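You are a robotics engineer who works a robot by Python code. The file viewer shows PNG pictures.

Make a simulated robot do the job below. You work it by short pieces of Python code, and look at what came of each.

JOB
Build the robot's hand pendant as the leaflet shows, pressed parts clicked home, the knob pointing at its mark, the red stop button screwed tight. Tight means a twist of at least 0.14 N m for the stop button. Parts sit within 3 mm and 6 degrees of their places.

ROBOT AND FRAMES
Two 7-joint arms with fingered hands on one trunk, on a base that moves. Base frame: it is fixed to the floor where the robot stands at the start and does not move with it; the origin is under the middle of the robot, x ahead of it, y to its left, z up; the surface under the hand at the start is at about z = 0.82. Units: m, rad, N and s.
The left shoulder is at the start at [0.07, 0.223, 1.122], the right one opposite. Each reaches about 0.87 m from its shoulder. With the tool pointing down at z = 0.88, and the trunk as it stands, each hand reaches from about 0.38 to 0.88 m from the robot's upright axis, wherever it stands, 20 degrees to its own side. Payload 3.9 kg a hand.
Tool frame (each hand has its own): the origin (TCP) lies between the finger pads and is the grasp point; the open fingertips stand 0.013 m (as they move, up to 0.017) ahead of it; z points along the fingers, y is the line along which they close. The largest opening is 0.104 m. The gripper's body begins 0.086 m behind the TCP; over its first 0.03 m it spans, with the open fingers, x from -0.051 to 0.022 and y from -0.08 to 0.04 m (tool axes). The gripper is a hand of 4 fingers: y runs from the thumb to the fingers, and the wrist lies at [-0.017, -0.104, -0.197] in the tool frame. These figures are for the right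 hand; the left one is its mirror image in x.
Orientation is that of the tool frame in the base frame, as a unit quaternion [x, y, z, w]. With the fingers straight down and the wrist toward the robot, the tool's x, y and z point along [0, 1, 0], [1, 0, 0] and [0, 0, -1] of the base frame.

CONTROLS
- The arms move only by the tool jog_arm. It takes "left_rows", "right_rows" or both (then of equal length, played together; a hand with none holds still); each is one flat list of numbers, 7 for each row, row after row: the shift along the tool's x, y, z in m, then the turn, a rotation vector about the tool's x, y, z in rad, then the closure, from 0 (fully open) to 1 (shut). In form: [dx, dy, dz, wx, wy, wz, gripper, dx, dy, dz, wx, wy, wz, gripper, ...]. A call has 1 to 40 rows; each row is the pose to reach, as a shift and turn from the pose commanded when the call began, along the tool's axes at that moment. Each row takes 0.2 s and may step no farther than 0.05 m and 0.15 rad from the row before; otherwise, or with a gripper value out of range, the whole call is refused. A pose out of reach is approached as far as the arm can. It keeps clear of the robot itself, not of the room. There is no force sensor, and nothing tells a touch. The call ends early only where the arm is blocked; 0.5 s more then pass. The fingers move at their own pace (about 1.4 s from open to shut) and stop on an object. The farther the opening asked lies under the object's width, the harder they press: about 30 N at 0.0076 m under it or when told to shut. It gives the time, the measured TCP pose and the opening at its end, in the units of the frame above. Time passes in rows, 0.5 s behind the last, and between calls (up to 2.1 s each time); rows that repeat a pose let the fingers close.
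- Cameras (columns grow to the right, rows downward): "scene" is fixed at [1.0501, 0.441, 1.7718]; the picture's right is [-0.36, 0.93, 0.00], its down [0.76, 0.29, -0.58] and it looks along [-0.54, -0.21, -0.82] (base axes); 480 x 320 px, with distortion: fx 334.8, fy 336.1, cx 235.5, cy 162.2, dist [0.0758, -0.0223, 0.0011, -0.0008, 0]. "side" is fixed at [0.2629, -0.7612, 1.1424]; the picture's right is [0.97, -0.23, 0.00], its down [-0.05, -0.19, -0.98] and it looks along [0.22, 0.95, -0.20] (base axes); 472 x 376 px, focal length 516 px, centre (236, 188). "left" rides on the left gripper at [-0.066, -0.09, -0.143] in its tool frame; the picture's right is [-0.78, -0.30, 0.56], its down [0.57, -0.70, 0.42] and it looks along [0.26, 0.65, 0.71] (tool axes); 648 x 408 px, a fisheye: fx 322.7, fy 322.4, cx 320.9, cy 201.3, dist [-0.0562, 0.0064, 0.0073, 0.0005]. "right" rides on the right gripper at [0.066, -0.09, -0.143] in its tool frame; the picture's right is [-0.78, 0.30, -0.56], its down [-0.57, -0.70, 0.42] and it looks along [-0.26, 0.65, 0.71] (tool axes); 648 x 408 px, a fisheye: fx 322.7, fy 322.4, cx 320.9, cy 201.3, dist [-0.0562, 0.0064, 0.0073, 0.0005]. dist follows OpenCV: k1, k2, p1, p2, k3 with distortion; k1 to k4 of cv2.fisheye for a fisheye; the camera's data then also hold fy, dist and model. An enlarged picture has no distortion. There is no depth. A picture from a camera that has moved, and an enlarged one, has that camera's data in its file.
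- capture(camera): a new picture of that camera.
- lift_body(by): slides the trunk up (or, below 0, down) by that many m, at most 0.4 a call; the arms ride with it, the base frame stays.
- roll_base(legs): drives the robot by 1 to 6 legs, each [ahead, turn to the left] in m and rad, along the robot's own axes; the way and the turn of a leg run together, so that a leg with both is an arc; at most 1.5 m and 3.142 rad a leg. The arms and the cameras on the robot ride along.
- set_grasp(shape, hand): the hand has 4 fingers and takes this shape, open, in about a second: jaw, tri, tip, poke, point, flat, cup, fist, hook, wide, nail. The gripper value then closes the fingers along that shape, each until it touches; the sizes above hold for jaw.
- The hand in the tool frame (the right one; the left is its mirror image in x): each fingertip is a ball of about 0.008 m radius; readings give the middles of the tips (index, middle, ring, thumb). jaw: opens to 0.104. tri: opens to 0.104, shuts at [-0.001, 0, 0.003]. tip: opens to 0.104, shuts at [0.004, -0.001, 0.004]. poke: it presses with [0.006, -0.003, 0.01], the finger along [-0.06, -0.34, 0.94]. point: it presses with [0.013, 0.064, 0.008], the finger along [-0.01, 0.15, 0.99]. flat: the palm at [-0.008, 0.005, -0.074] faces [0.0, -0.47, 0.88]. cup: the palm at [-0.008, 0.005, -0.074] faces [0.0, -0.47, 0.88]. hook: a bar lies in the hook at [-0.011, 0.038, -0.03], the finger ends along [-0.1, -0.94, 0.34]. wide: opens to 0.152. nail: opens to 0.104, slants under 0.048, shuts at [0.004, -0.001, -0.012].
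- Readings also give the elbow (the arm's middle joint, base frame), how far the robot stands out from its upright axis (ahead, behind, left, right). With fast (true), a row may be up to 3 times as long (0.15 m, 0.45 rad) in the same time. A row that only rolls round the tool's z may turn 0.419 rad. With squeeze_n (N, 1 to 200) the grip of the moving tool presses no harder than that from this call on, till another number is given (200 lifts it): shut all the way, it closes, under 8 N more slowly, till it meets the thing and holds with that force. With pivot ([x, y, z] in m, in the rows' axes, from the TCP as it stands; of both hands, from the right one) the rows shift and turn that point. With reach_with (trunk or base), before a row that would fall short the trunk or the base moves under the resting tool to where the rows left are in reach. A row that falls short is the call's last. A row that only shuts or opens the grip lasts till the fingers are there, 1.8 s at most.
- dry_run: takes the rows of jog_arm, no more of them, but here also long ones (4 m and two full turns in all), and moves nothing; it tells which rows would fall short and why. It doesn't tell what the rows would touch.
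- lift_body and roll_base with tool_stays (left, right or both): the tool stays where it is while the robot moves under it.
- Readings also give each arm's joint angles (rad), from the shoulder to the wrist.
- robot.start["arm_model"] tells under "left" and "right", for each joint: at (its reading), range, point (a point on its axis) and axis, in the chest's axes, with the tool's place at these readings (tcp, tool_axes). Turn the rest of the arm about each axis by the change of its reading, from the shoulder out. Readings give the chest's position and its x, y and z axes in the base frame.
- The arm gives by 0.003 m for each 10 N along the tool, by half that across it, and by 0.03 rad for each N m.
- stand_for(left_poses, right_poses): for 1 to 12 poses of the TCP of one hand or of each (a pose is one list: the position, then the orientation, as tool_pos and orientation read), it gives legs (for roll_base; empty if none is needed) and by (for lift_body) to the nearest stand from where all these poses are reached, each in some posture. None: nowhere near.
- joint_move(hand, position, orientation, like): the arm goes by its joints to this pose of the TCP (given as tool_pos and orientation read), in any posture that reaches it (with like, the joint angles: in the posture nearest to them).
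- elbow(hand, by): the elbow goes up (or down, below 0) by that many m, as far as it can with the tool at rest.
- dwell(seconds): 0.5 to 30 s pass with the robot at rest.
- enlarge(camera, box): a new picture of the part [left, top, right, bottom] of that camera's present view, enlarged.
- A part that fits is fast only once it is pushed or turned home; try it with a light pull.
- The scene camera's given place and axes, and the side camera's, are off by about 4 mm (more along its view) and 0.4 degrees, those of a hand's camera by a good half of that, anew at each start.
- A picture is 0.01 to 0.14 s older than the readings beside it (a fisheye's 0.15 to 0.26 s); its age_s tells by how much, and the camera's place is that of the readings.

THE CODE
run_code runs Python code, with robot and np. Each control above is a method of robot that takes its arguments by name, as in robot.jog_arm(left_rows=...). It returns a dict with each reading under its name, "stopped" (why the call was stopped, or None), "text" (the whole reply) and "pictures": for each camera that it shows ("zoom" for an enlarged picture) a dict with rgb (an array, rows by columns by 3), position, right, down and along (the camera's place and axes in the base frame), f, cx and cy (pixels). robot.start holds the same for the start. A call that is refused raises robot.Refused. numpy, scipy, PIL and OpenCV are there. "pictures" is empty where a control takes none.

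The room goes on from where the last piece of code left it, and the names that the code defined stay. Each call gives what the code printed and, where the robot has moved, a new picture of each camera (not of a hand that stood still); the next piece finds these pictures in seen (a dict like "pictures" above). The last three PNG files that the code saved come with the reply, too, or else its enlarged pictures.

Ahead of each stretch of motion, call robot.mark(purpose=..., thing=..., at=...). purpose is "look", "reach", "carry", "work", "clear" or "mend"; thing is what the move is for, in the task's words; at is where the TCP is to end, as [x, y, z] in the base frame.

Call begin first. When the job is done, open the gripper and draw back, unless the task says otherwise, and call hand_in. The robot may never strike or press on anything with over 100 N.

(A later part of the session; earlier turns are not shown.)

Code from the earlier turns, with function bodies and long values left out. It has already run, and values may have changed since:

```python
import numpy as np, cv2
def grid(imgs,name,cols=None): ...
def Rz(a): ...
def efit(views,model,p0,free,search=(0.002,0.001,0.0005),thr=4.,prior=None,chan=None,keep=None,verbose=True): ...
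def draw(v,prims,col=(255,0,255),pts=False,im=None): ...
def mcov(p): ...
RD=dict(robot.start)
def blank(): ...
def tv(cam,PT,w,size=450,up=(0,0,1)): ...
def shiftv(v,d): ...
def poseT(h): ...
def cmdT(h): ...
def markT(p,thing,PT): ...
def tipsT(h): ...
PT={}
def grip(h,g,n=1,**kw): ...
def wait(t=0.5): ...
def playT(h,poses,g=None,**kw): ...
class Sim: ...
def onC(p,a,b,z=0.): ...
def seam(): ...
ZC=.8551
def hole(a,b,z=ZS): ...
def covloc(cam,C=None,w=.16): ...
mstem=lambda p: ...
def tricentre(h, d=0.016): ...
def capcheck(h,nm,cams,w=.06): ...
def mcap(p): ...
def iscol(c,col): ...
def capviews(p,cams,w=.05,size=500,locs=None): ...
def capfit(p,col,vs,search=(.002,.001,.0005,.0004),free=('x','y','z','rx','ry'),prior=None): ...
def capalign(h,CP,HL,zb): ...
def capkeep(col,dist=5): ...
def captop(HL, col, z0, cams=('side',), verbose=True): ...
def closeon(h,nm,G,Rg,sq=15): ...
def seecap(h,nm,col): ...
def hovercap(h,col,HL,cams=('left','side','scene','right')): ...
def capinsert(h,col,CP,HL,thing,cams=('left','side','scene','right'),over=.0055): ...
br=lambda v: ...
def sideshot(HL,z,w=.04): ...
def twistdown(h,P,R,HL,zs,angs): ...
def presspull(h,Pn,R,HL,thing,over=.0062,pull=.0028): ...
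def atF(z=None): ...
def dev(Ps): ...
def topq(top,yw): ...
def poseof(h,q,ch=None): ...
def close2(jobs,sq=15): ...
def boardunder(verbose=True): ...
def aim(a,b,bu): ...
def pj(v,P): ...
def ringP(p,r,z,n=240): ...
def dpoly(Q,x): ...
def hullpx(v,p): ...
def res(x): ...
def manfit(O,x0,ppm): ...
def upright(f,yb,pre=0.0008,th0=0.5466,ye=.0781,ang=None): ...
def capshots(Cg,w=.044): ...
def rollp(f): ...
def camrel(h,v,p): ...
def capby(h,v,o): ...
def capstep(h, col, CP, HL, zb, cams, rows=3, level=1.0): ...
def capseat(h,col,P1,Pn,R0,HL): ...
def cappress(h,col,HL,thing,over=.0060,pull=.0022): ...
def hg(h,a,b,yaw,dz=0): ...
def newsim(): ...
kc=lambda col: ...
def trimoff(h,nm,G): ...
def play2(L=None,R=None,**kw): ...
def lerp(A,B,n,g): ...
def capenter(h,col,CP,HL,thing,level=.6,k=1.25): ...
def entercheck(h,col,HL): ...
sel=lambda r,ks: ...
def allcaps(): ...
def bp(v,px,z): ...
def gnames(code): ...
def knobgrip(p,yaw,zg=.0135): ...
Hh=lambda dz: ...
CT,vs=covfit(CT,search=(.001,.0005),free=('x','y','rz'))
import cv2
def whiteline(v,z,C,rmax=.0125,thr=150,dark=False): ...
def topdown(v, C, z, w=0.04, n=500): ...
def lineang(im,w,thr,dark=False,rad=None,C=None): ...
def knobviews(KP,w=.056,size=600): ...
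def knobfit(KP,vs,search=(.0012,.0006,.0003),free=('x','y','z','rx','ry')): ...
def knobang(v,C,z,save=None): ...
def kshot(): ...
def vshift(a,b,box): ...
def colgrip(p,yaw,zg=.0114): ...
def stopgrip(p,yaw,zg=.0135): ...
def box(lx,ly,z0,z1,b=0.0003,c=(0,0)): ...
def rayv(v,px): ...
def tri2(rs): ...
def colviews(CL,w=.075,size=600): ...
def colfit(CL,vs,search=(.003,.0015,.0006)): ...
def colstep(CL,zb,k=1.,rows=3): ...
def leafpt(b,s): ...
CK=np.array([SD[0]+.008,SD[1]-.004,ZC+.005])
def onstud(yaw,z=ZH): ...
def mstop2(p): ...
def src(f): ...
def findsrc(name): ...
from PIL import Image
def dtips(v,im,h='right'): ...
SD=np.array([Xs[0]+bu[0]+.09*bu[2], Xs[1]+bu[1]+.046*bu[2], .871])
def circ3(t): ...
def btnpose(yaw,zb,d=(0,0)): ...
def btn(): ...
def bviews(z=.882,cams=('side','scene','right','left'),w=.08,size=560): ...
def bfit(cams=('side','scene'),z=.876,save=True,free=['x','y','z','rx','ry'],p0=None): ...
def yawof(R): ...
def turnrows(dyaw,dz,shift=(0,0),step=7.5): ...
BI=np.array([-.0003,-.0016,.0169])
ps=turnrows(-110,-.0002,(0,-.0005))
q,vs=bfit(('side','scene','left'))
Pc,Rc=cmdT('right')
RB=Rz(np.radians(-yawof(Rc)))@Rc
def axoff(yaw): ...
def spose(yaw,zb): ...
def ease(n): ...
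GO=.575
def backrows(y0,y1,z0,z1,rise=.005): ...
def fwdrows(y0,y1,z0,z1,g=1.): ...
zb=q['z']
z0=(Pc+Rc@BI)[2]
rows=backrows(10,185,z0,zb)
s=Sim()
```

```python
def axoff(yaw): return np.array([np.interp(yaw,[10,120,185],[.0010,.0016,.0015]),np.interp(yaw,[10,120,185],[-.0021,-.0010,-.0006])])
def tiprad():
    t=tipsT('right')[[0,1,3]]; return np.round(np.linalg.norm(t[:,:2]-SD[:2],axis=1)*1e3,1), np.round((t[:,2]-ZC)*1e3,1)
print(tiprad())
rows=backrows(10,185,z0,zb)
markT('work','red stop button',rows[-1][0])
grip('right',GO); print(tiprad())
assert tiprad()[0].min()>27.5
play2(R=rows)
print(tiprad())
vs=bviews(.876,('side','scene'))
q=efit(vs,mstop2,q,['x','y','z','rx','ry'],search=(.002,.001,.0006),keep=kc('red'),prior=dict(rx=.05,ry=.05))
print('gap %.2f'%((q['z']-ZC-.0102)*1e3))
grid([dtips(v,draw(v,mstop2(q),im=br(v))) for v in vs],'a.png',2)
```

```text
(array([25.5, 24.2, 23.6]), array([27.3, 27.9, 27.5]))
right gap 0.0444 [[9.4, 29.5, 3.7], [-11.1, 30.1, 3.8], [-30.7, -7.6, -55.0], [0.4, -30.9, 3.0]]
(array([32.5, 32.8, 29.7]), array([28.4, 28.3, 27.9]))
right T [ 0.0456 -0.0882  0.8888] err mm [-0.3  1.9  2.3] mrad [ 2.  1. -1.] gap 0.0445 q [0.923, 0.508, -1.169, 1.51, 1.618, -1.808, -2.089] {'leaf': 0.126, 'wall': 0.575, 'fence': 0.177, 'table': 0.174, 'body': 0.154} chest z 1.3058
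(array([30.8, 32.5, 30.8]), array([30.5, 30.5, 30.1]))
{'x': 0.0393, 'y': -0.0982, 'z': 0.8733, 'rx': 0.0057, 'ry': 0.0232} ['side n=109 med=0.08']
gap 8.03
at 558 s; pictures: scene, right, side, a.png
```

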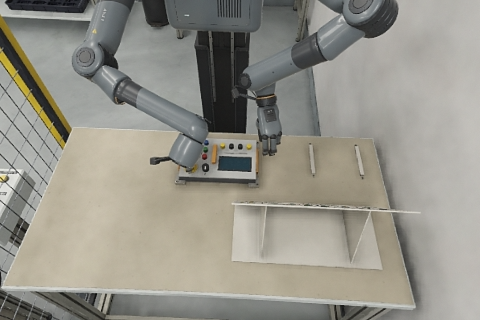

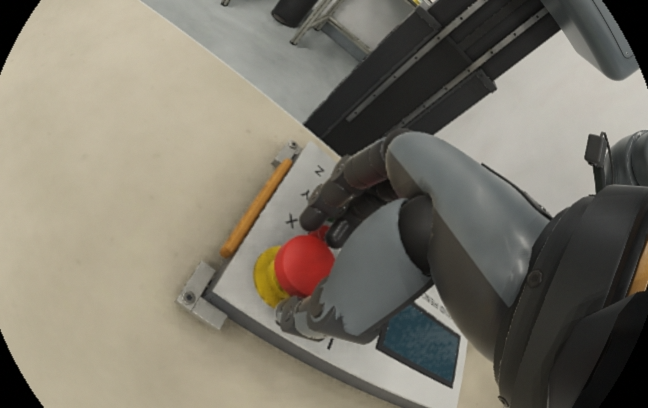

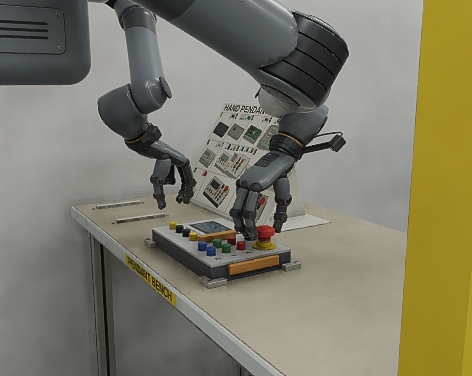

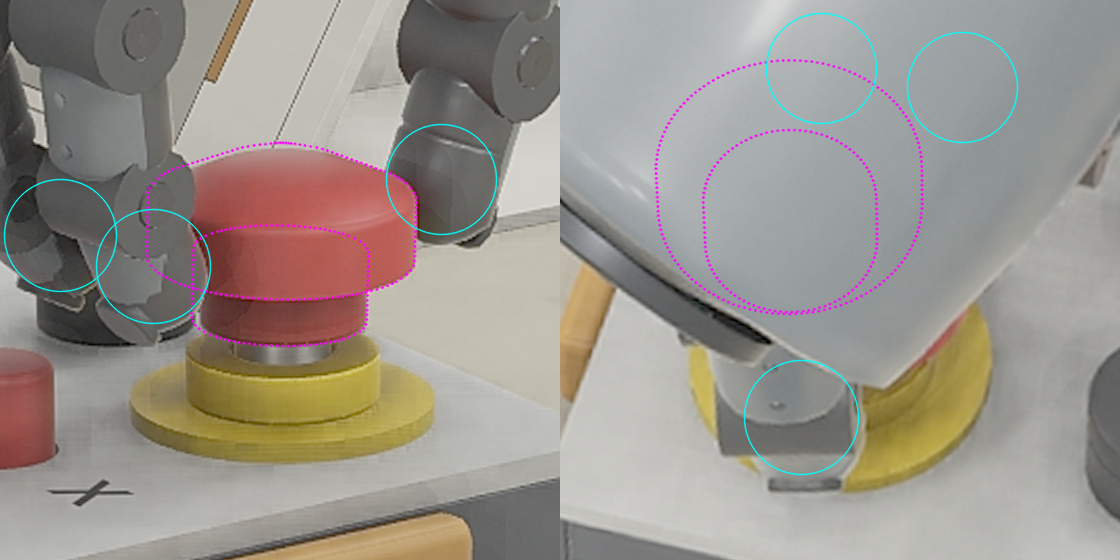

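```python
def sfit(p0,cams=('side',)):
    vs=bviews(.876,cams)
    fr=['x','z'] if len(cams)==1 else ['x','y','z']
    q=efit(vs,mstop2,dict(p0,rx=0,ry=0),fr,search=(.002,.001,.0006),keep=kc('red'),verbose=True)
    print('gap over collar %.2f mm'%((q['z']-ZC-.0102)*1e3),'off',np.round((np.array([q['x'],q['y']])-SD[:2])*1e3,1)); return q,vs
q,vs=sfit(dict(q,x=.0465,y=-.0882,z=.8695))
zc=zb-.002
play2(R=[spose(185,zc)+(GO,)],quiet=True)
grip('right',1.,squeeze_n=12); print(tiprad())
rows=fwdrows(185,10,zc,zc-.0007)
markT('work','red stop button',rows[-1][0])
play2(R=rows); print(tiprad(),np.round(np.array(RD['right_fingertips'])*1e3,1).tolist())
q,vs=sfit(q,('side','left'))
grid([draw(v,mstop2(q),im=br(v)) for v in vs],'a.png',2)
```

```text
{'x': 0.047, 'z': 0.8694} ['side n=115 med=0.08']
gap over collar 4.13 mm off [1.3 0.9]
right gap 0.0301 [[8.8, 22.1, 4.2], [-11.2, 21.7, 3.5], [-30.0, -7.1, -55.5], [-0.2, -24.0, 2.6]]
(array([24.6, 24.9, 23.3]), array([26.9, 27.6, 27.6]))
right T [ 0.0473 -0.0885  0.8846] err mm [-0.5  2.1  0.8] mrad [-0. -7. -2.] gap 0.0277 q [-0.063, 0.431, -0.822, 2.075, -0.202, -1.201, 0.763] {'leaf': 0.154, 'wall': 0.601, 'fence': 0.18, 'table': 0.142, 'body': 0.063} chest z 1.3065
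(array([25.6, 24.8, 23.1]), array([25.8, 25.3, 26.1])) [[8.8, 22.1, 4.2], [-10.4, 20.8, 4.7], [-29.5, -4.6, -64.0], [-1.1, -24.9, 2.8]]
{'x': -0.0001, 'y': -0.0005, 'z': 0.0009} ['left n=647 med=0.07']
shift [ 0.13  0.49 -0.86] tool [0.42 0.26 0.86]
{'x': 0.0469, 'y': -0.089, 'z': 0.8689} ['side n=112 med=0.05', 'left n=172 med=0.06']
gap over collar 3.62 mm off [1.2 0.1]
at 565 s; pictures: scene, right, side, a.png
```

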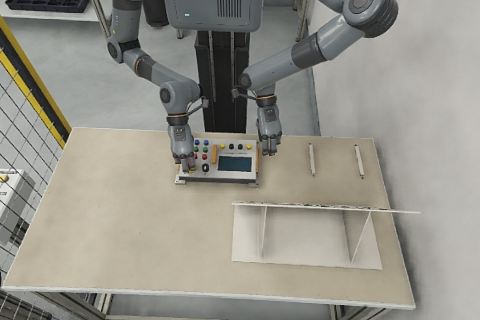

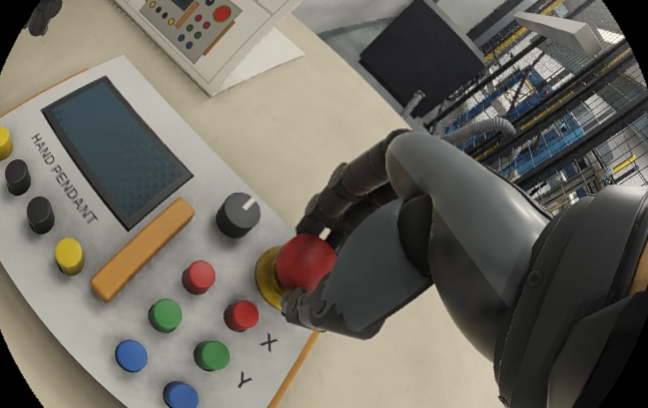

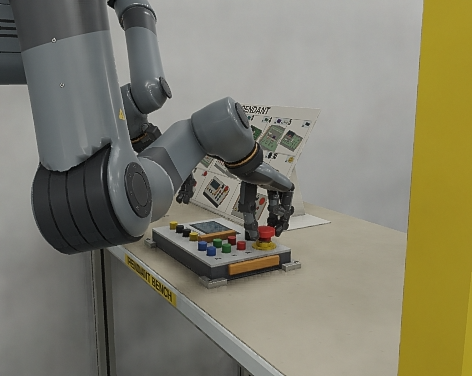

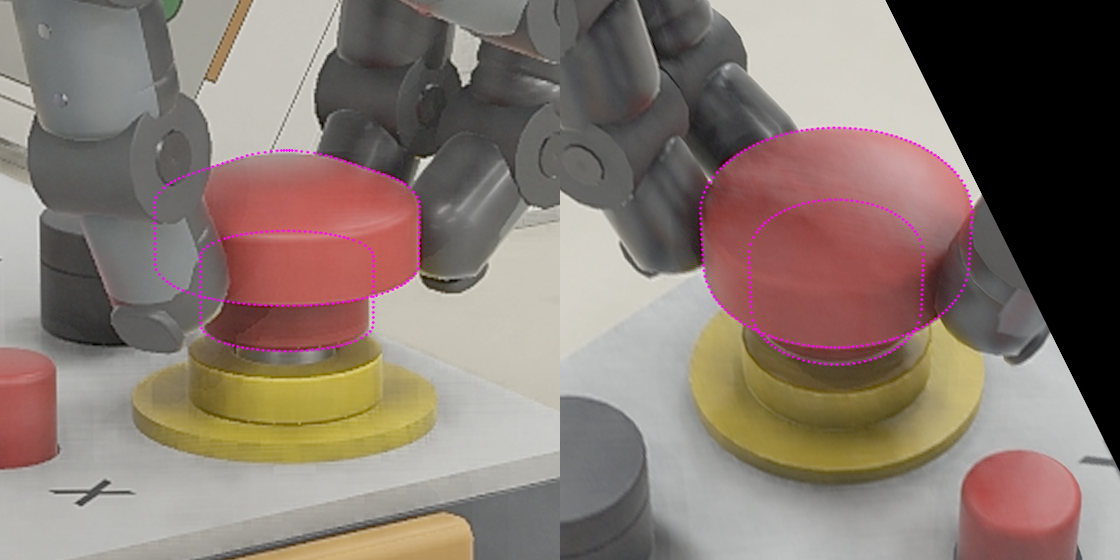

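```python
print('CK',CK)
def knobchk():
    v=tv('right',np.array([CK[0],CK[1],ZC+.0175]),.06,600); v=shiftv(v,covloc('right',onC(CT,.0,-.04)))
    a,l,im=knobang(v,CK,ZC+.0175); print('knob angle %.1f'%a,l); return im
k0=knobchk()
def cycle(q,y0=10,y1=185,yend=10,sq=12,tipz=.0145):
    Pc,Rc=cmdT('right'); z0=(Pc+Rc@BI)[2]
    zc=q['z']-.0018+(tipz-.0135)
    rows=backrows(y0,y1,z0,zc)
    markT('work','red stop button',rows[-1][0])
    grip('right',GO); assert tiprad()[0].min()>27.5
    play2(R=rows,quiet=True); print('open',tiprad(),'want z %.1f'%((q['z']-ZC+tipz)*1e3)); 
    grip('right',1.,squeeze_n=sq); print('shut',tiprad())
    rows=fwdrows(y1,yend,zc,zc+.0004)
    markT('work','red stop button',rows[-1][0])
    play2(R=rows); print('end',tiprad(),np.round(np.array(RD['right_fingertips'])*1e3,1).tolist())
    q,vs=sfit(q,('side','left')); return q,vs
q,vs=cycle(q)
wait()
k1=knobchk()
grid([draw(v,mstop2(q),im=br(v)) for v in vs]+[k0,k1],'a.png',2)
```

```text
CK [ 0.053  -0.0929  0.8601]
{'x': 0.0023, 'y': 0.0009, 'z': 0.0008} ['right n=562 med=0.24']
shift [-2.34 -0.93 -0.82] tool [-0.52 -2.48  0.76]
knob angle 3.1 [10.7  7.2]
right gap 0.044 [[9.9, 29.5, 3.7], [-10.6, 30.1, 3.8], [-29.7, -8.1, -54.1], [-1.1, -31.2, 3.0]]
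open (array([30.9, 32.3, 31.2]), array([26.9, 26.8, 26.6])) want z 28.3
right gap 0.0301 [[8.7, 20.7, 3.9], [-10.9, 20.3, 3.0], [-30.5, -7.0, -54.7], [-0.4, -28.1, 3.1]]
shut (array([23.4, 24.7, 26.8]), array([28.1, 29. , 28.1]))
right T [ 0.0475 -0.0886  0.8855] err mm [-0.4  2.1  0. ] mrad [ 4. -3.  3.] gap 0.0276 q [-0.04, 0.456, -0.834, 2.082, -0.182, -1.206, 0.78] {'leaf': 0.154, 'wall': 0.603, 'fence': 0.17, 'table': 0.142, 'body': 0.066} chest z 1.3047
end (array([24.1, 23.7, 24.5]), array([27.3, 26.3, 26.8])) [[9.0, 20.3, 3.6], [-11.3, 18.9, 4.5], [-29.9, -5.3, -64.7], [-0.3, -26.5, 3.0]]
{'x': -0.0006, 'y': -0.001, 'z': 0.0009} ['left n=626 med=0.07']
shift [ 0.6   1.01 -0.91] tool [0.78 0.86 0.92]
{'x': 0.0458, 'y': -0.0891, 'z': 0.8681} ['side n=108 med=0.05', 'left n=169 med=0.07']
gap over collar 2.85 mm off [ 0.1 -0.1]
{'x': -0.0001, 'y': -0.0009, 'z': 0.0012} ['right n=835 med=0.08']
shift [ 0.09  0.85 -1.25] tool [0.82 0.21 1.25]
knob angle -18.0 [4.4 8.3]
at 578 s; pictures: scene, side, a.png
```

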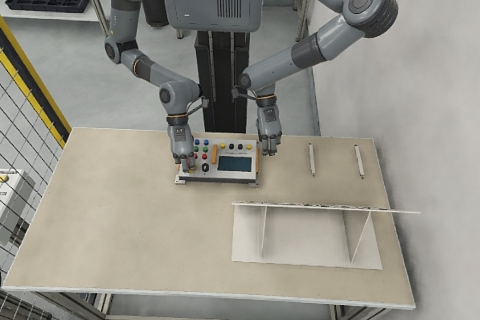

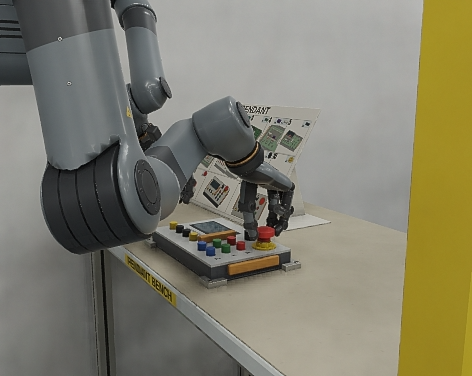

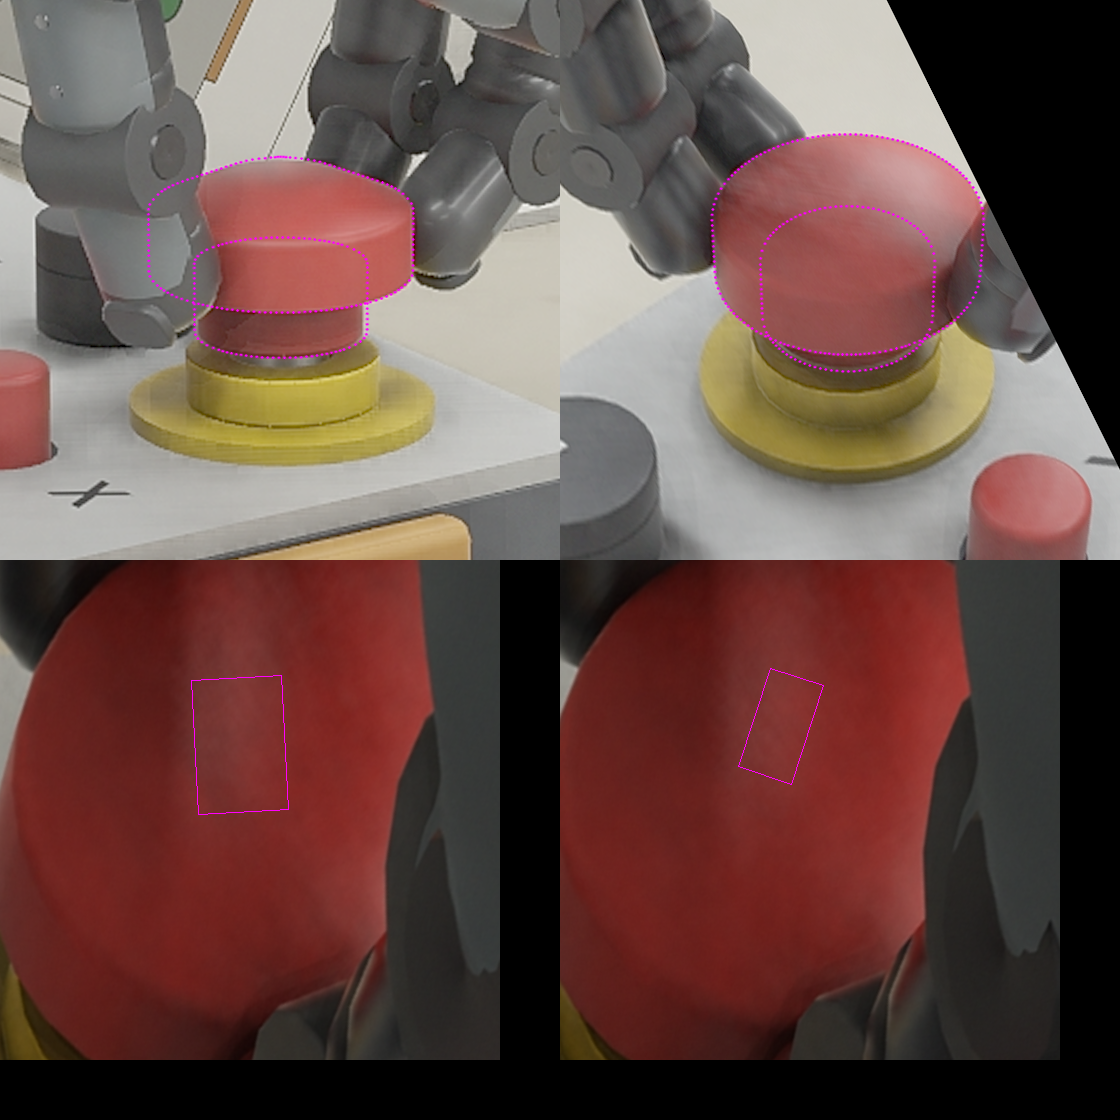

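```python
KC=onC(CT,.050,-.040)
def knobchk(cam='right'):
    v=tv(cam,np.array([KC[0],KC[1],ZC+.0175]),.06,600); 
    if cam in('left','right'): v=shiftv(v,covloc(cam,onC(CT,.0,-.04)))
    a,l,im=knobang(v,KC,ZC+.0175); print(cam,'knob angle %.1f'%a,l); return im
grid([knobchk('right'),knobchk('left'),knobchk('scene')],'a.png',3)
```

```text
{'x': -0.0001, 'y': -0.0009, 'z': 0.0013} ['right n=836 med=0.09']
shift [ 0.1   0.86 -1.26] tool [0.82 0.22 1.27]
right knob angle 0.0 [3.  9.2]
{'x': -0.0007, 'y': -0.0007, 'z': 0.001} ['left n=725 med=0.07']
shift [ 0.74  0.67 -0.99] tool [0.41 0.89 1.01]
left knob angle 0.0 [9. 3.]
scene knob angle 0.0 [9.9 3. ]
at 578 s; pictures: a.png
```

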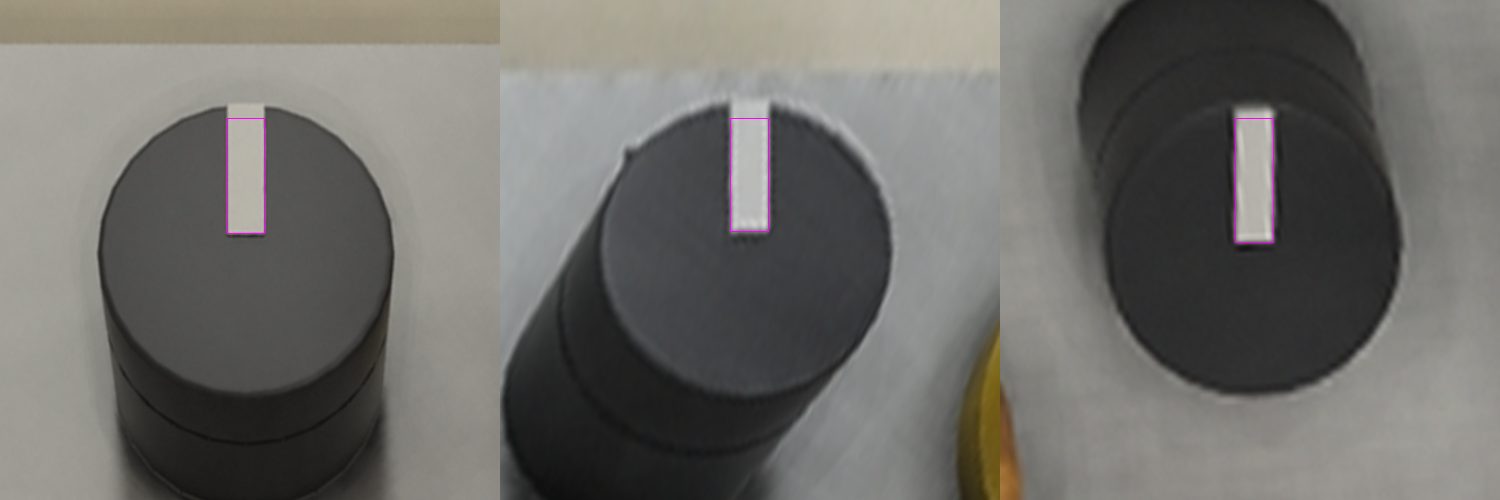

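```python
HIST=[4.8,4.23,3.62,2.85]
q,vs=cycle(q,tipz=.015); HIST.append((q['z']-ZC-.0102)*1e3)
grid([draw(v,mstop2(q),im=br(v)) for v in vs],'a.png',2)
```

```text
right gap 0.0439 [[8.8, 30.1, 4.0], [-11.0, 30.4, 5.1], [-30.2, -7.0, -53.6], [0.7, -30.9, 3.4]]
open (array([31.6, 32.7, 30.6]), array([28.1, 26.9, 27.7])) want z 28.0
right gap 0.0304 [[8.7, 22.1, 3.3], [-11.2, 20.8, 3.3], [-30.0, -7.5, -55.0], [0.2, -26.8, 3.1]]
shut (array([24.3, 24. , 26.3]), array([28.7, 28.6, 28.1]))
right T [ 0.0465 -0.0901  0.8865] err mm [-1.4  0.6  1.3] mrad [ 5. -4.  3.] gap 0.0268 q [-0.035, 0.471, -0.841, 2.087, -0.178, -1.204, 0.798] {'leaf': 0.154, 'wall': 0.602, 'fence': 0.168, 'table': 0.143, 'body': 0.067} chest z 1.3057
end (array([22.9, 24.5, 24.4]), array([27.3, 28.5, 27.2])) [[8.7, 20.8, 4.6], [-11.0, 20.5, 3.3], [-30.4, -4.4, -64.4], [-0.9, -25.1, 3.6]]
{'x': -0.0007, 'y': -0.0006, 'z': 0.0009} ['left n=626 med=0.07']
shift [ 0.71  0.6  -0.92] tool [0.36 0.84 0.94]
{'x': 0.0463, 'y': -0.088, 'z': 0.8675} ['side n=87 med=0.23', 'left n=160 med=0.07']
gap over collar 2.17 mm off [0.6 1. ]
at 591 s; pictures: scene, side, a.png
```

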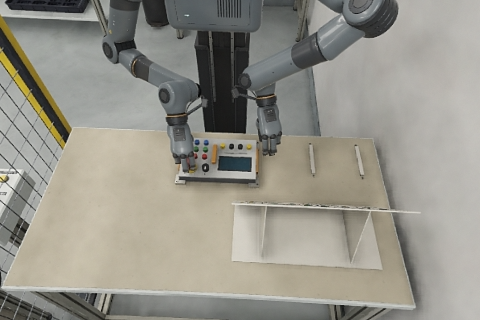

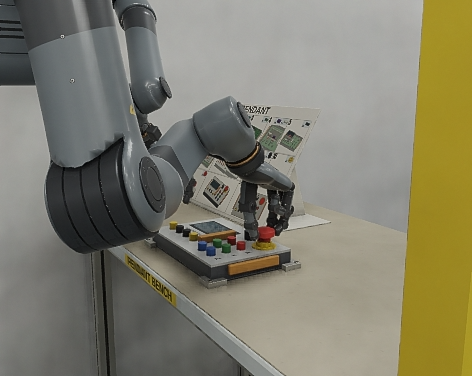

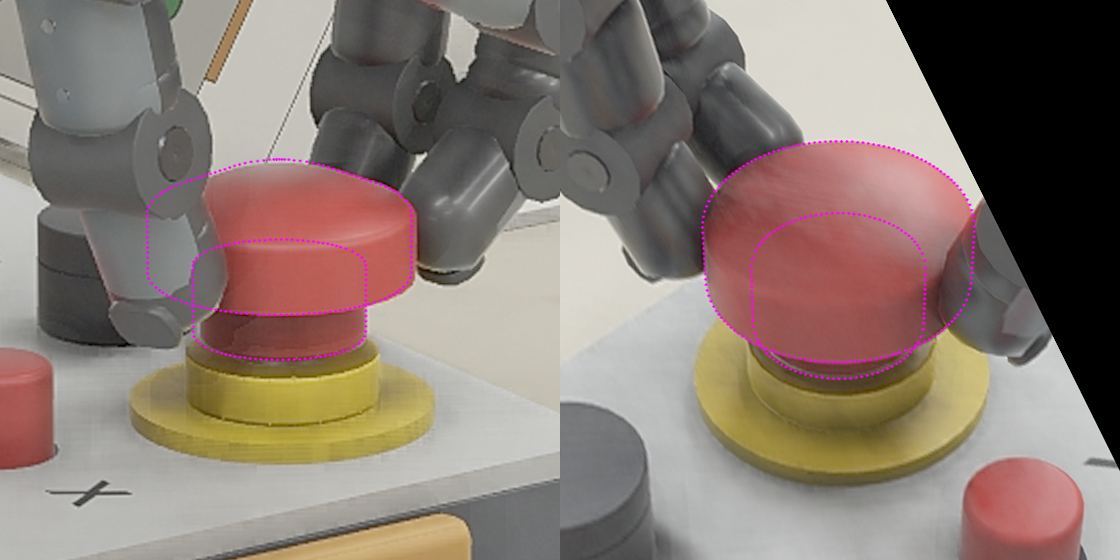

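```python
vs=bviews(.876,('side','left'))
q2=efit(vs,mstop2,q,['x','y','z','rx','ry'],search=(.0012,.0006),keep=kc('red'),prior=dict(rx=.1,ry=.1))
print('gap %.2f'%((q2['z']-ZC-.0102)*1e3))
vv=tv('side',onC(CT,0,-.06,.0),.22,1100)
grid([draw(v,mstop2(q2),im=br(v)) for v in vs],'a.png',2)
grid([draw(vv,mcov(CT),im=br(vv))],'b.png',1)
```

```text
{'x': -0.0007, 'y': -0.0006, 'z': 0.0009} ['left n=627 med=0.07']
shift [ 0.72  0.6  -0.93] tool [0.36 0.85 0.95]
{'x': 0.0463, 'y': -0.088, 'z': 0.8675, 'rx': -0.0046, 'ry': -0.0084} ['side n=84 med=0.19', 'left n=158 med=0.07']
gap 2.18
at 591 s; pictures: a.png, b.png
```

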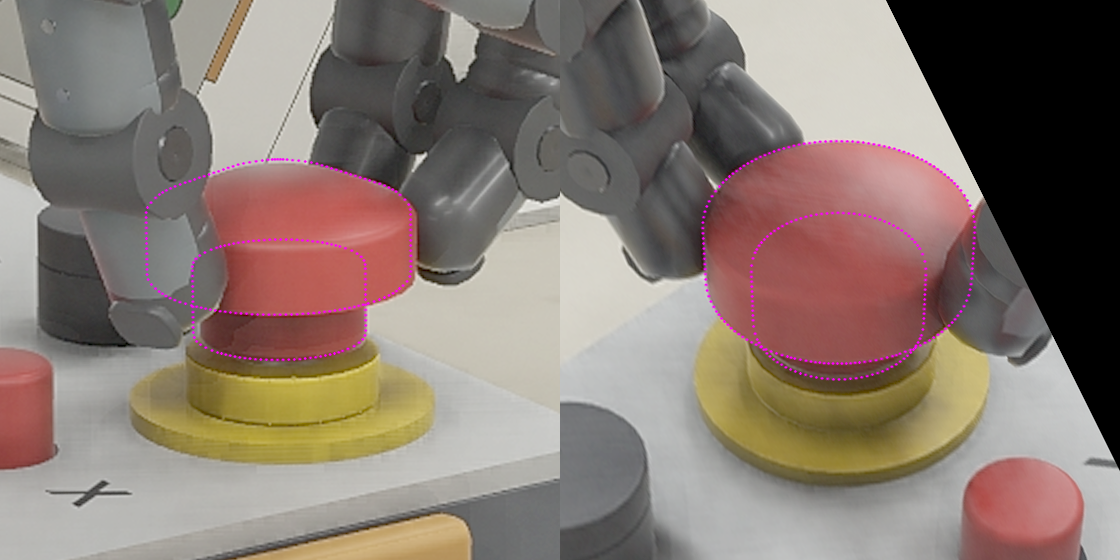

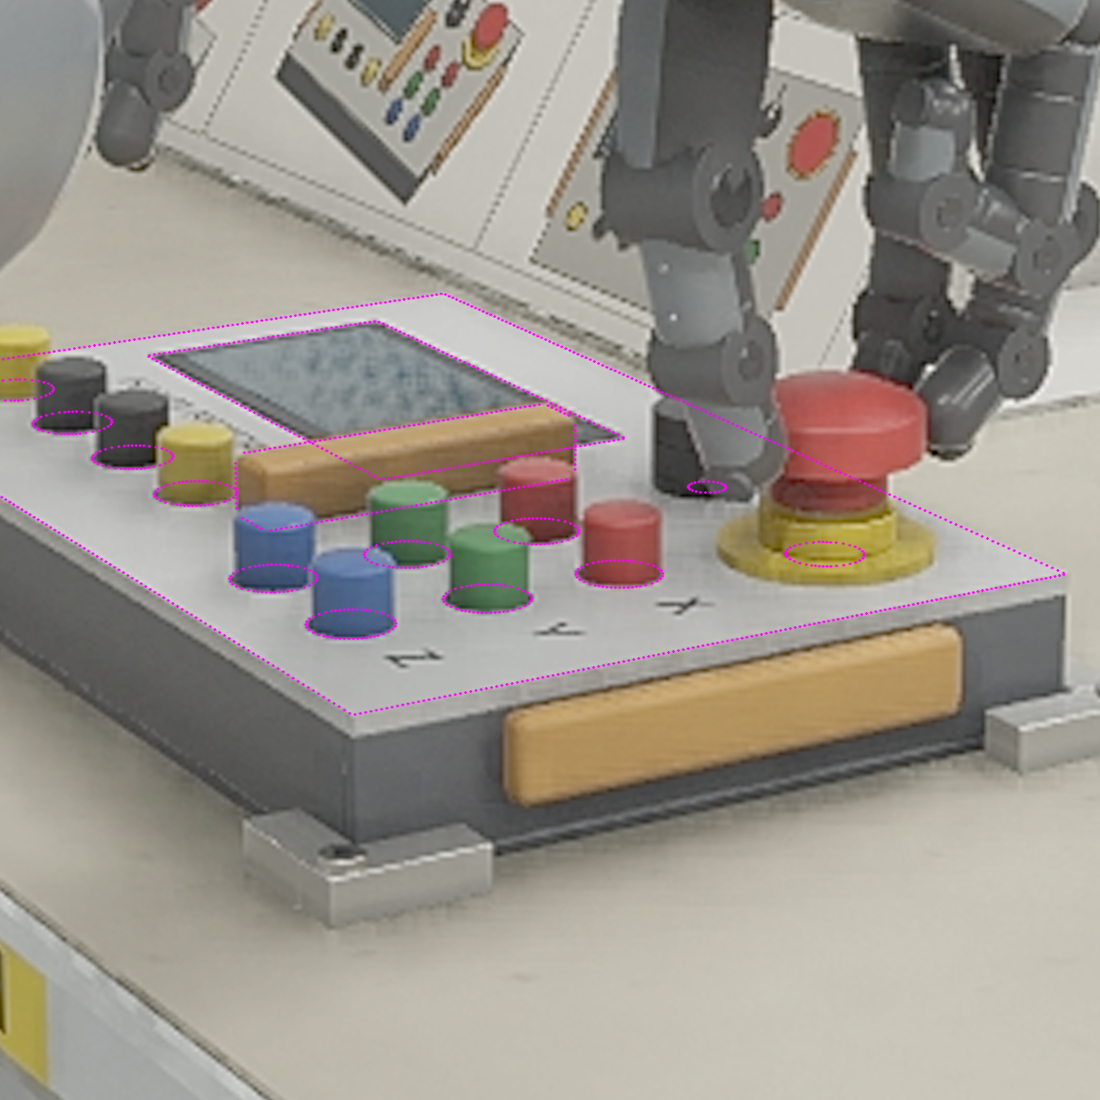

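```python
q,vs=cycle(q,tipz=.0146); HIST.append((q['z']-ZC-.0102)*1e3); print(np.round(HIST,2))
grid([draw(v,mstop2(q),im=br(v)) for v in vs],'a.png',2)
```

```text
right gap 0.0442 [[10.4, 30.6, 3.6], [-11.6, 30.1, 3.9], [-29.3, -7.5, -54.4], [0.3, -31.2, 2.9]]
open (array([33.2, 34. , 29.9]), array([26.5, 26.2, 26.2])) want z 27.0
right gap 0.0323 [[9.6, 22.5, 3.3], [-11.0, 20.2, 4.2], [-30.4, -7.4, -56.9], [-0.5, -26.3, 3.1]]
shut (array([25.1, 24.6, 25.2]), array([26.5, 25.6, 26.1]))
right T [ 0.047  -0.0897  0.8861] err mm [-0.9  1.   2. ] mrad [-0. -7. -2.] gap 0.0289 q [-0.021, 0.487, -0.859, 2.084, -0.182, -1.208, 0.826] {'leaf': 0.154, 'wall': 0.601, 'fence': 0.162, 'table': 0.142, 'body': 0.068} chest z 1.3059
end (array([23.8, 23.5, 25.1]), array([27.9, 27.5, 27.3])) [[9.9, 20.7, 3.6], [-10.5, 19.3, 4.0], [-30.2, -4.7, -64.8], [-0.5, -26.3, 3.1]]
{'x': -0.0005, 'y': -0.0009, 'z': 0.0009} ['left n=641 med=0.07']
shift [ 0.52  0.86 -0.92] tool [0.67 0.74 0.93]
{'x': 0.0455, 'y': -0.0887, 'z': 0.8666} ['side n=105 med=0.20', 'left n=156 med=0.06']
gap over collar 1.32 mm off [-0.1  0.3]
[4.8  4.23 3.62 2.85 2.17 1.32]
at 604 s; pictures: scene, side, a.png
```

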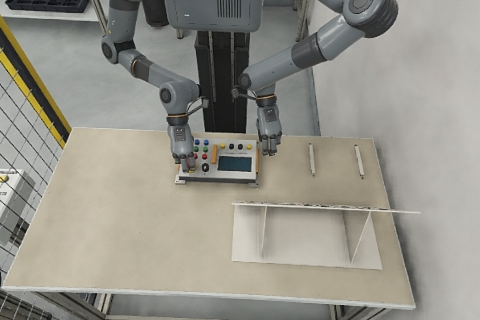

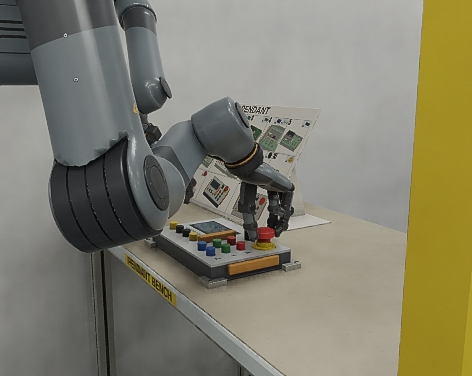

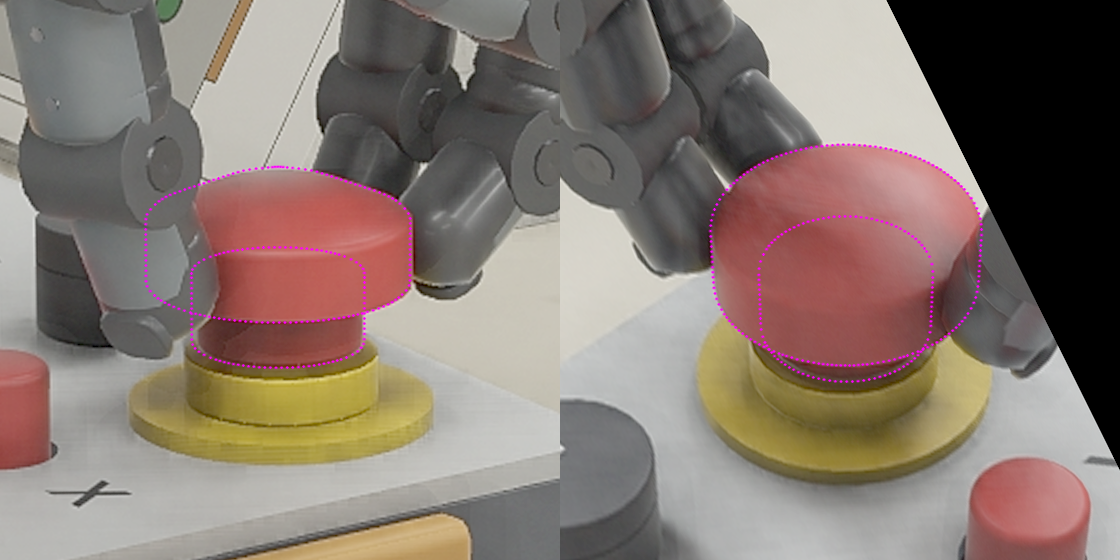

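```python
from scipy.ndimage import gaussian_filter
def domez(r): 
    p=PT['stop']; return np.interp(r,[0,.003,.008,.0182,.0189],[p['zt'],p['zt'],p['z1']+.75*(p['zt']-p['z1']),p['z1'],p['z1']-.0008])
def domeview(cam,q,n=400,size=900):
    C=np.array([q['x'],q['y'],q['z']+.02]); v=tv(cam,C,.05,size)
    qq=efit([v],mstop2,dict(q,rx=0,ry=0),['x','y'] if cam!='side' else ['x','z'],search=(.002,.001,.0005),keep=kc('red'),verbose=False)
    g=np.linspace(.02,-.02,n); A_,B_=np.meshgrid(g,g,indexing='ij'); r=np.hypot(A_,B_)
    P=np.c_[qq['x']+A_.ravel(),qq['y']+B_.ravel(),qq['z']+domez(r).ravel()]
    uv=pj(v,P).astype(np.float32); im=cv2.remap(np.ascontiguousarray(v['rgb']),uv[:,0].reshape(n,n),uv[:,1].reshape(n,n),cv2.INTER_LINEAR).astype(np.float32)
    m=(r<.0178)&(im[...,0]>1.25*im[...,1]); m=cv2.erode(m.astype(np.uint8),np.ones((9,9)))>0
    L=np.log(im.sum(2)+1); gf=lambda x,s: gaussian_filter(x*m,s)/np.maximum(gaussian_filter(m*1.,s),1e-3)
    hp=(gf(L,2)-gf(L,14))*m
    return dict(im=im.astype(np.uint8),hp=hp,m=m,v=v)
def hpim(d): return np.repeat(np.clip(128+d['hp']*5000,0,255).astype(np.uint8)[...,None],3,2)
wait()
DV={c:domeview(c,q) for c in('right','left')}
grid([DV['right']['im'],hpim(DV['right']),DV['left']['im'],hpim(DV['left'])],'a.png',2)
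grid([br(DV['right']['v']),br(DV['left']['v'])],'b.png',2)
```

```text
at 605 s; pictures: scene, side, a.png, b.png
```

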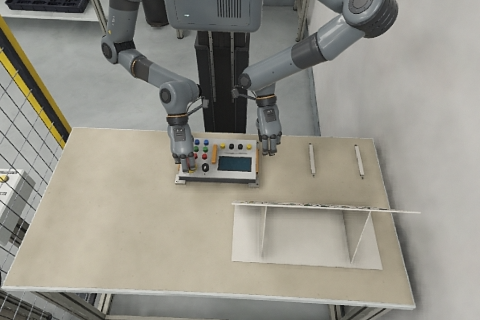

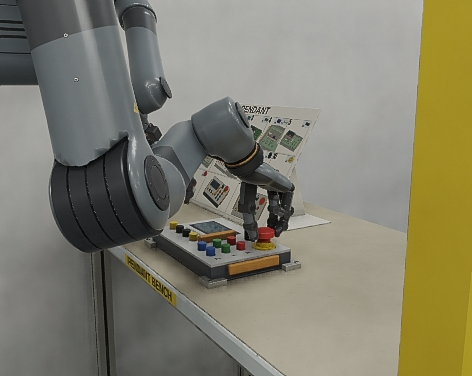

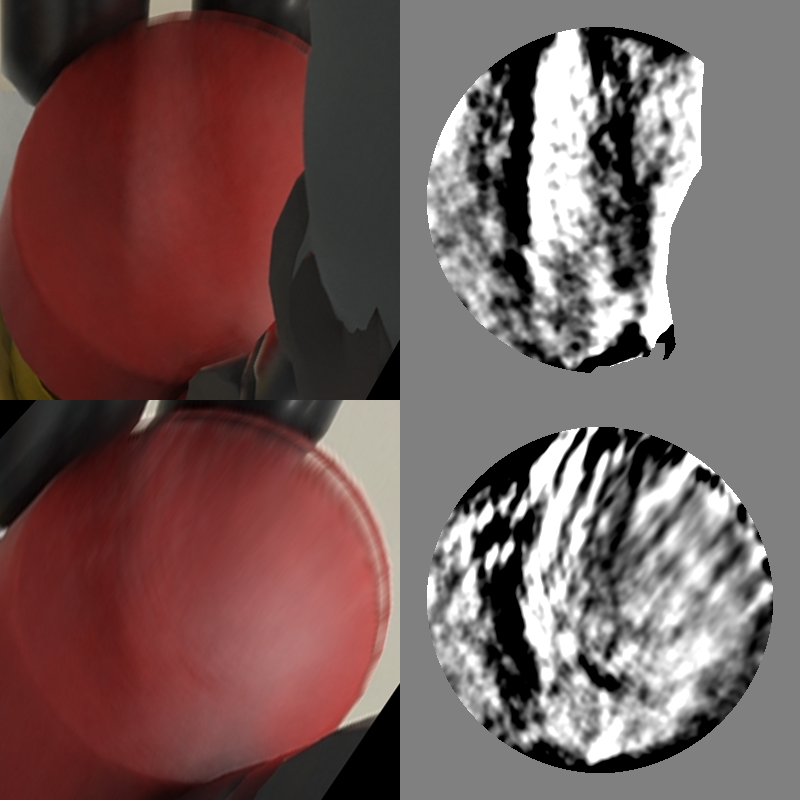

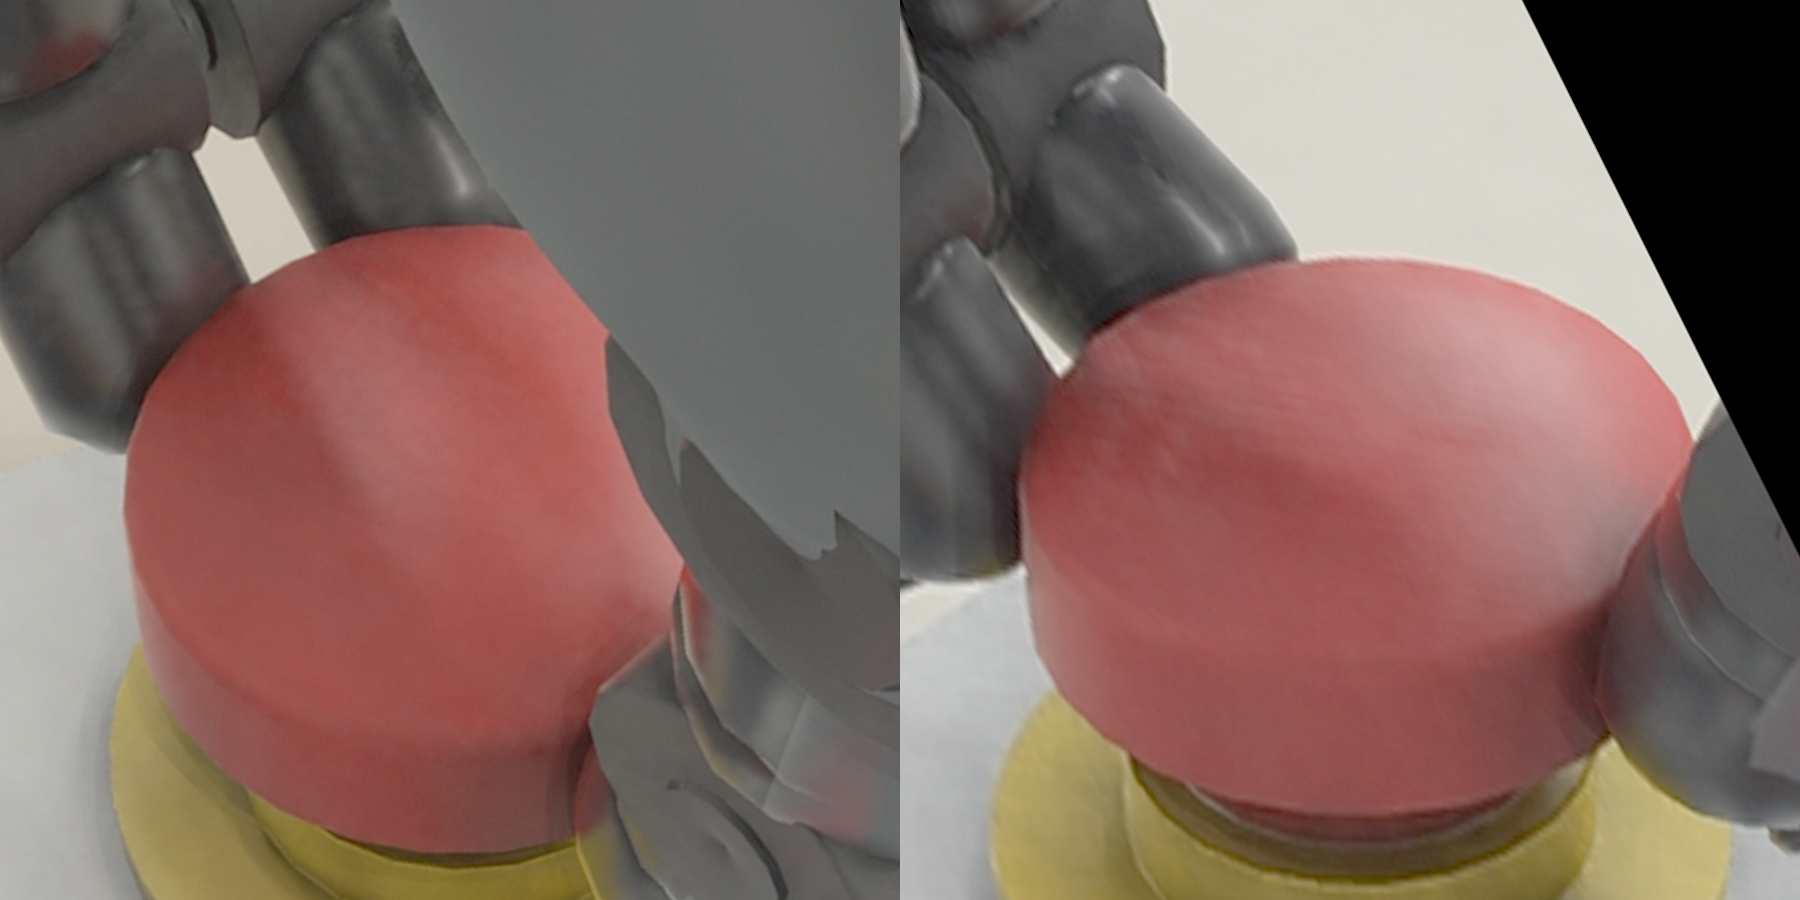

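```python
from scipy.ndimage import map_coordinates
def rimres(v,q):
    qq=efit([v],mstop2,dict(q,rx=0,ry=0),['x','y'] if v['cam']!='side' else ['x','z'],search=(.002,.001,.0005),keep=kc('red'),verbose=False)
    p=PT['stop']; th=np.radians(np.arange(0,360,.5)); cam=np.array(v['position']); az=np.arctan2(cam[1]-qq['y'],cam[0]-qq['x'])
    c=np.cos(th-az); z=np.where(c>0,p['z0']+.0003,p['z1']-.0003); ok=abs(c)>.3
    t=np.linspace(-.001,.001,41); im=gaussian_filter(v['rgb'].astype(np.float32),(1,1,0)); out=np.full(len(th),np.nan)
    for i in np.nonzero(ok)[0]:
        P=np.c_[qq['x']+(p['r']+t)*np.cos(th[i]),qq['y']+(p['r']+t)*np.sin(th[i]),np.full(len(t),qq['z']+z[i])]; uv=pj(v,P)-.5
        pr=np.stack([map_coordinates(im[...,k],[uv[:,1],uv[:,0]],order=1,mode='nearest') for k in range(3)],-1)
        red=pr[:,0]/(pr[:,1]+1)
        if not(red[:6].mean()>1.5 and red[-6:].mean()<1.3): continue
        g=np.linalg.norm(np.gradient(pr,axis=0),axis=1); w=np.maximum(g-.5*g.max(),0); out[i]=(w@t)/w.sum()
    m=~np.isnan(out); o=np.where(m,out,0); sm=gaussian_filter(o,14,mode='wrap')/np.maximum(gaussian_filter(m*1.,14,mode='wrap'),1e-3)
    return th,np.where(m,np.clip(out-sm,-.00012,.00012),np.nan)
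def spec(th,e,Ns=range(16,65)):
    m=~np.isnan(e); return {N:(e[m]*np.exp(1j*N*th[m])).mean()*2e3 for N in Ns}
for c in('right','left'):
    th,e=rimres(DV[c]['v'],q); S=spec(th,e); b=sorted(S,key=lambda N:-abs(S[N]))[:4]
    print(c,(~np.isnan(e)).sum(),[(N,round(abs(S[N]),3),round(np.degrees(np.angle(S[N]))/N,1)) for N in b])
for c in('side',):
    v=tv(c,np.array([q['x'],q['y'],q['z']+.015]),.05,900); th,e=rimres(v,q); S=spec(th,e); b=sorted(S,key=lambda N:-abs(S[N]))[:4]
    print(c,(~np.isnan(e)).sum(),[(N,round(abs(S[N]),3),round(np.degrees(np.angle(S[N]))/N,1)) for N in b])
blank()
```

```text
right 311 [(17, np.float64(0.046), np.float64(-6.0)), (16, np.float64(0.043), np.float64(9.4)), (20, np.float64(0.029), np.float64(7.9)), (28, np.float64(0.027), np.float64(-6.1))]
left 394 [(28, np.float64(0.041), np.float64(-5.3)), (24, np.float64(0.026), np.float64(-2.5)), (29, np.float64(0.022), np.float64(5.3)), (32, np.float64(0.022), np.float64(5.5))]
side 140 [(59, np.float64(0.051), np.float64(-0.6)), (45, np.float64(0.046), np.float64(1.2)), (22, np.float64(0.042), np.float64(-6.5)), (41, np.float64(0.042), np.float64(0.8))]
at 605 s; pictures: a.png
```

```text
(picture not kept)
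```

```python
def plotres(L,name='a.png'):
    im=np.full((200*len(L),1440,3),255,np.uint8)
    for k,(th,e) in enumerate(L):
        for x in range(0,1440,120): cv2.line(im,(x,200*k),(x,200*k+199),(220,220,220),1)
        for t_,y in zip(th,e):
            if not np.isnan(y): cv2.circle(im,(int(np.degrees(t_)*4),int(200*k+100-y*7e5)),2,(200,0,0),-1)
    Image.fromarray(im).save(name)
plotres([rimres(DV[c]['v'],q) for c in('right','left')])
```

```text
at 605 s; pictures: a.png
```

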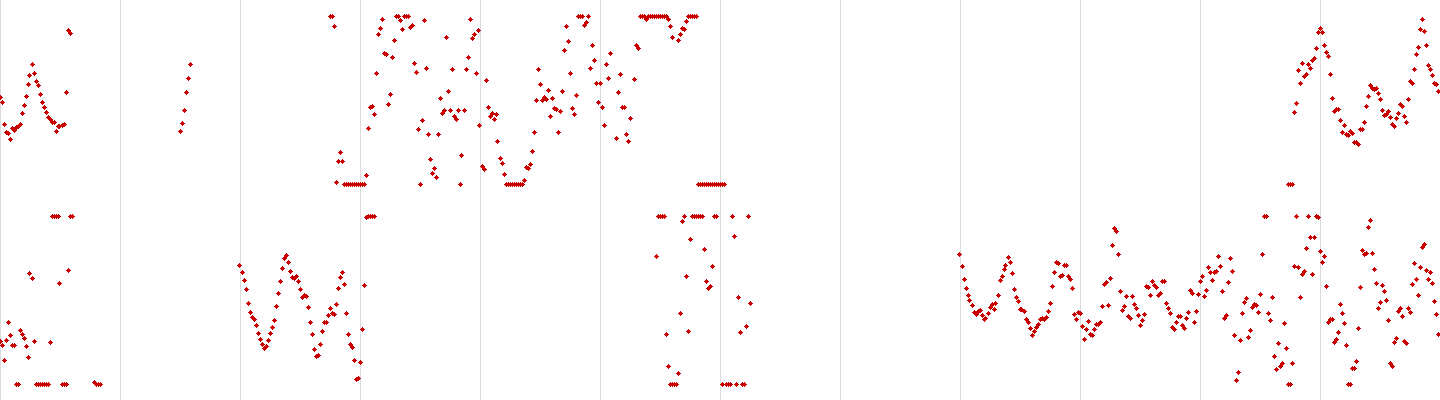

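```python
def phase(cam,q,v=None):
    v=v or tv(cam,np.array([q['x'],q['y'],q['z']+.02]),.05,900)
    th,e=rimres(v,q); camp=np.array(v['position']); az=np.arctan2(camp[1]-q['y'],camp[0]-q['x'])
    bad=np.isnan(e)|(abs(e)>=.000119); bad=gaussian_filter(bad*1.,4,mode='wrap')>.1
    m=~bad&(np.cos(th-az)<0)
    if m.sum()<25: m=~bad
    if m.sum()<15: return None
    z=(e[m]*np.exp(28j*th[m])).mean()*2e3; ph=np.degrees(np.angle(z))/28
    return round(float(ph),1),round(float(abs(z)),3),int(m.sum())
PER=360/28
def wrapp(x): return (x+PER/2)%PER-PER/2
def phases(q,tag=''):
    y=yawof(poseT('right')[1])%360; out={}
    for c in('right','left'):
        try: out[c]=phase(c,q)
        except Exception as ex: out[c]=None
    print(tag,'yaw %.1f'%y,out,'in hand',{c:round(wrapp(o[0]-y),1) for c,o in out.items() if o}); return y,out
phases(q,'now')
def cycle(q,y0=10,y1=185,yend=10,sq=12,tipz=.0145):
    Pc,Rc=cmdT('right'); z0=(Pc+Rc@BI)[2]
    zc=q['z']-.0018+(tipz-.0135)
    rows=backrows(y0,y1,z0,zc)
    markT('work','red stop button',rows[-1][0])
    grip('right',GO); assert tiprad()[0].min()>27.5
    play2(R=rows,quiet=True); print('open',tiprad(),'want z %.1f'%((q['z']-ZC+tipz)*1e3)); 
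    grip('right',1.,squeeze_n=sq); print('shut',tiprad()); phases(q,'start'); d0=domeview('right',q)
    rows=fwdrows(y1,yend,zc,zc+.0002*(y1-yend)/175)
    markT('work','red stop button',rows[-1][0])
    play2(R=rows); print('end',tiprad(),np.round(np.array(RD['right_fingertips'])*1e3,1).tolist())
    q,vs=sfit(q,('side','left')); phases(q,'end'); d1=domeview('right',q); return q,vs,d0,d1
q,vs,d0,d1=cycle(q,tipz=.0146); HIST.append((q['z']-ZC-.0102)*1e3); print(np.round(HIST,2))
grid([draw(v,mstop2(q),im=br(v)) for v in vs]+[hpim(d0),hpim(d1)],'a.png',2)
```

```text
now yaw 10.0 {'right': (-4.3, 0.047, 99), 'left': (-5.1, 0.038, 188)} in hand {'right': np.float64(-1.5), 'left': np.float64(-2.3)}
right gap 0.0438 [[9.8, 30.6, 4.2], [-10.6, 29.3, 4.5], [-29.7, -7.1, -54.8], [-0.1, -30.9, 2.5]]
open (array([32.5, 32.5, 30.2]), array([23.9, 23.6, 24.6])) want z 26.1
right gap 0.0309 [[8.8, 22.9, 3.8], [-10.6, 21.6, 4.1], [-30.8, -7.0, -55.5], [-1.0, -26.0, 3.4]]
shut (array([24.6, 25.2, 25.6]), array([24. , 23.6, 23.6]))
start yaw 184.7 {'right': (-2.2, 0.03, 26), 'left': (-3.6, 0.034, 38)} in hand {'right': np.float64(5.9), 'left': np.float64(4.5)}
right T [ 0.0454 -0.0917  0.8843] err mm [-2.5 -1.   1.2] mrad [-0. -4. -7.] gap 0.0298 q [0.002, 0.513, -0.878, 2.084, -0.169, -1.21, 0.86] {'leaf': 0.154, 'wall': 0.602, 'fence': 0.152, 'table': 0.142, 'body': 0.072} chest z 1.3062
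end (array([22.4, 24.6, 26.9]), array([27. , 26.4, 25.2])) [[9.4, 22.0, 2.7], [-10.6, 21.4, 3.3], [-30.5, -5.1, -64.1], [-1.0, -26.0, 3.4]]
{'x': -0.0003, 'y': -0.0006, 'z': 0.0006} ['left n=635 med=0.10']
shift [ 0.29  0.64 -0.63] tool [0.52 0.46 0.63]
{'x': 0.0466, 'y': -0.0878, 'z': 0.8666} ['side n=94 med=0.31', 'left n=147 med=0.08']
gap over collar 1.26 mm off [0.9 1.3]
end yaw 9.6 {'right': (3.4, 0.037, 110), 'left': (4.9, 0.042, 232)} in hand {'right': np.float64(-6.2), 'left': np.float64(-4.7)}
[4.8  4.23 3.62 2.85 2.17 1.32 1.26]
at 618 s; pictures: scene, side, a.png
```

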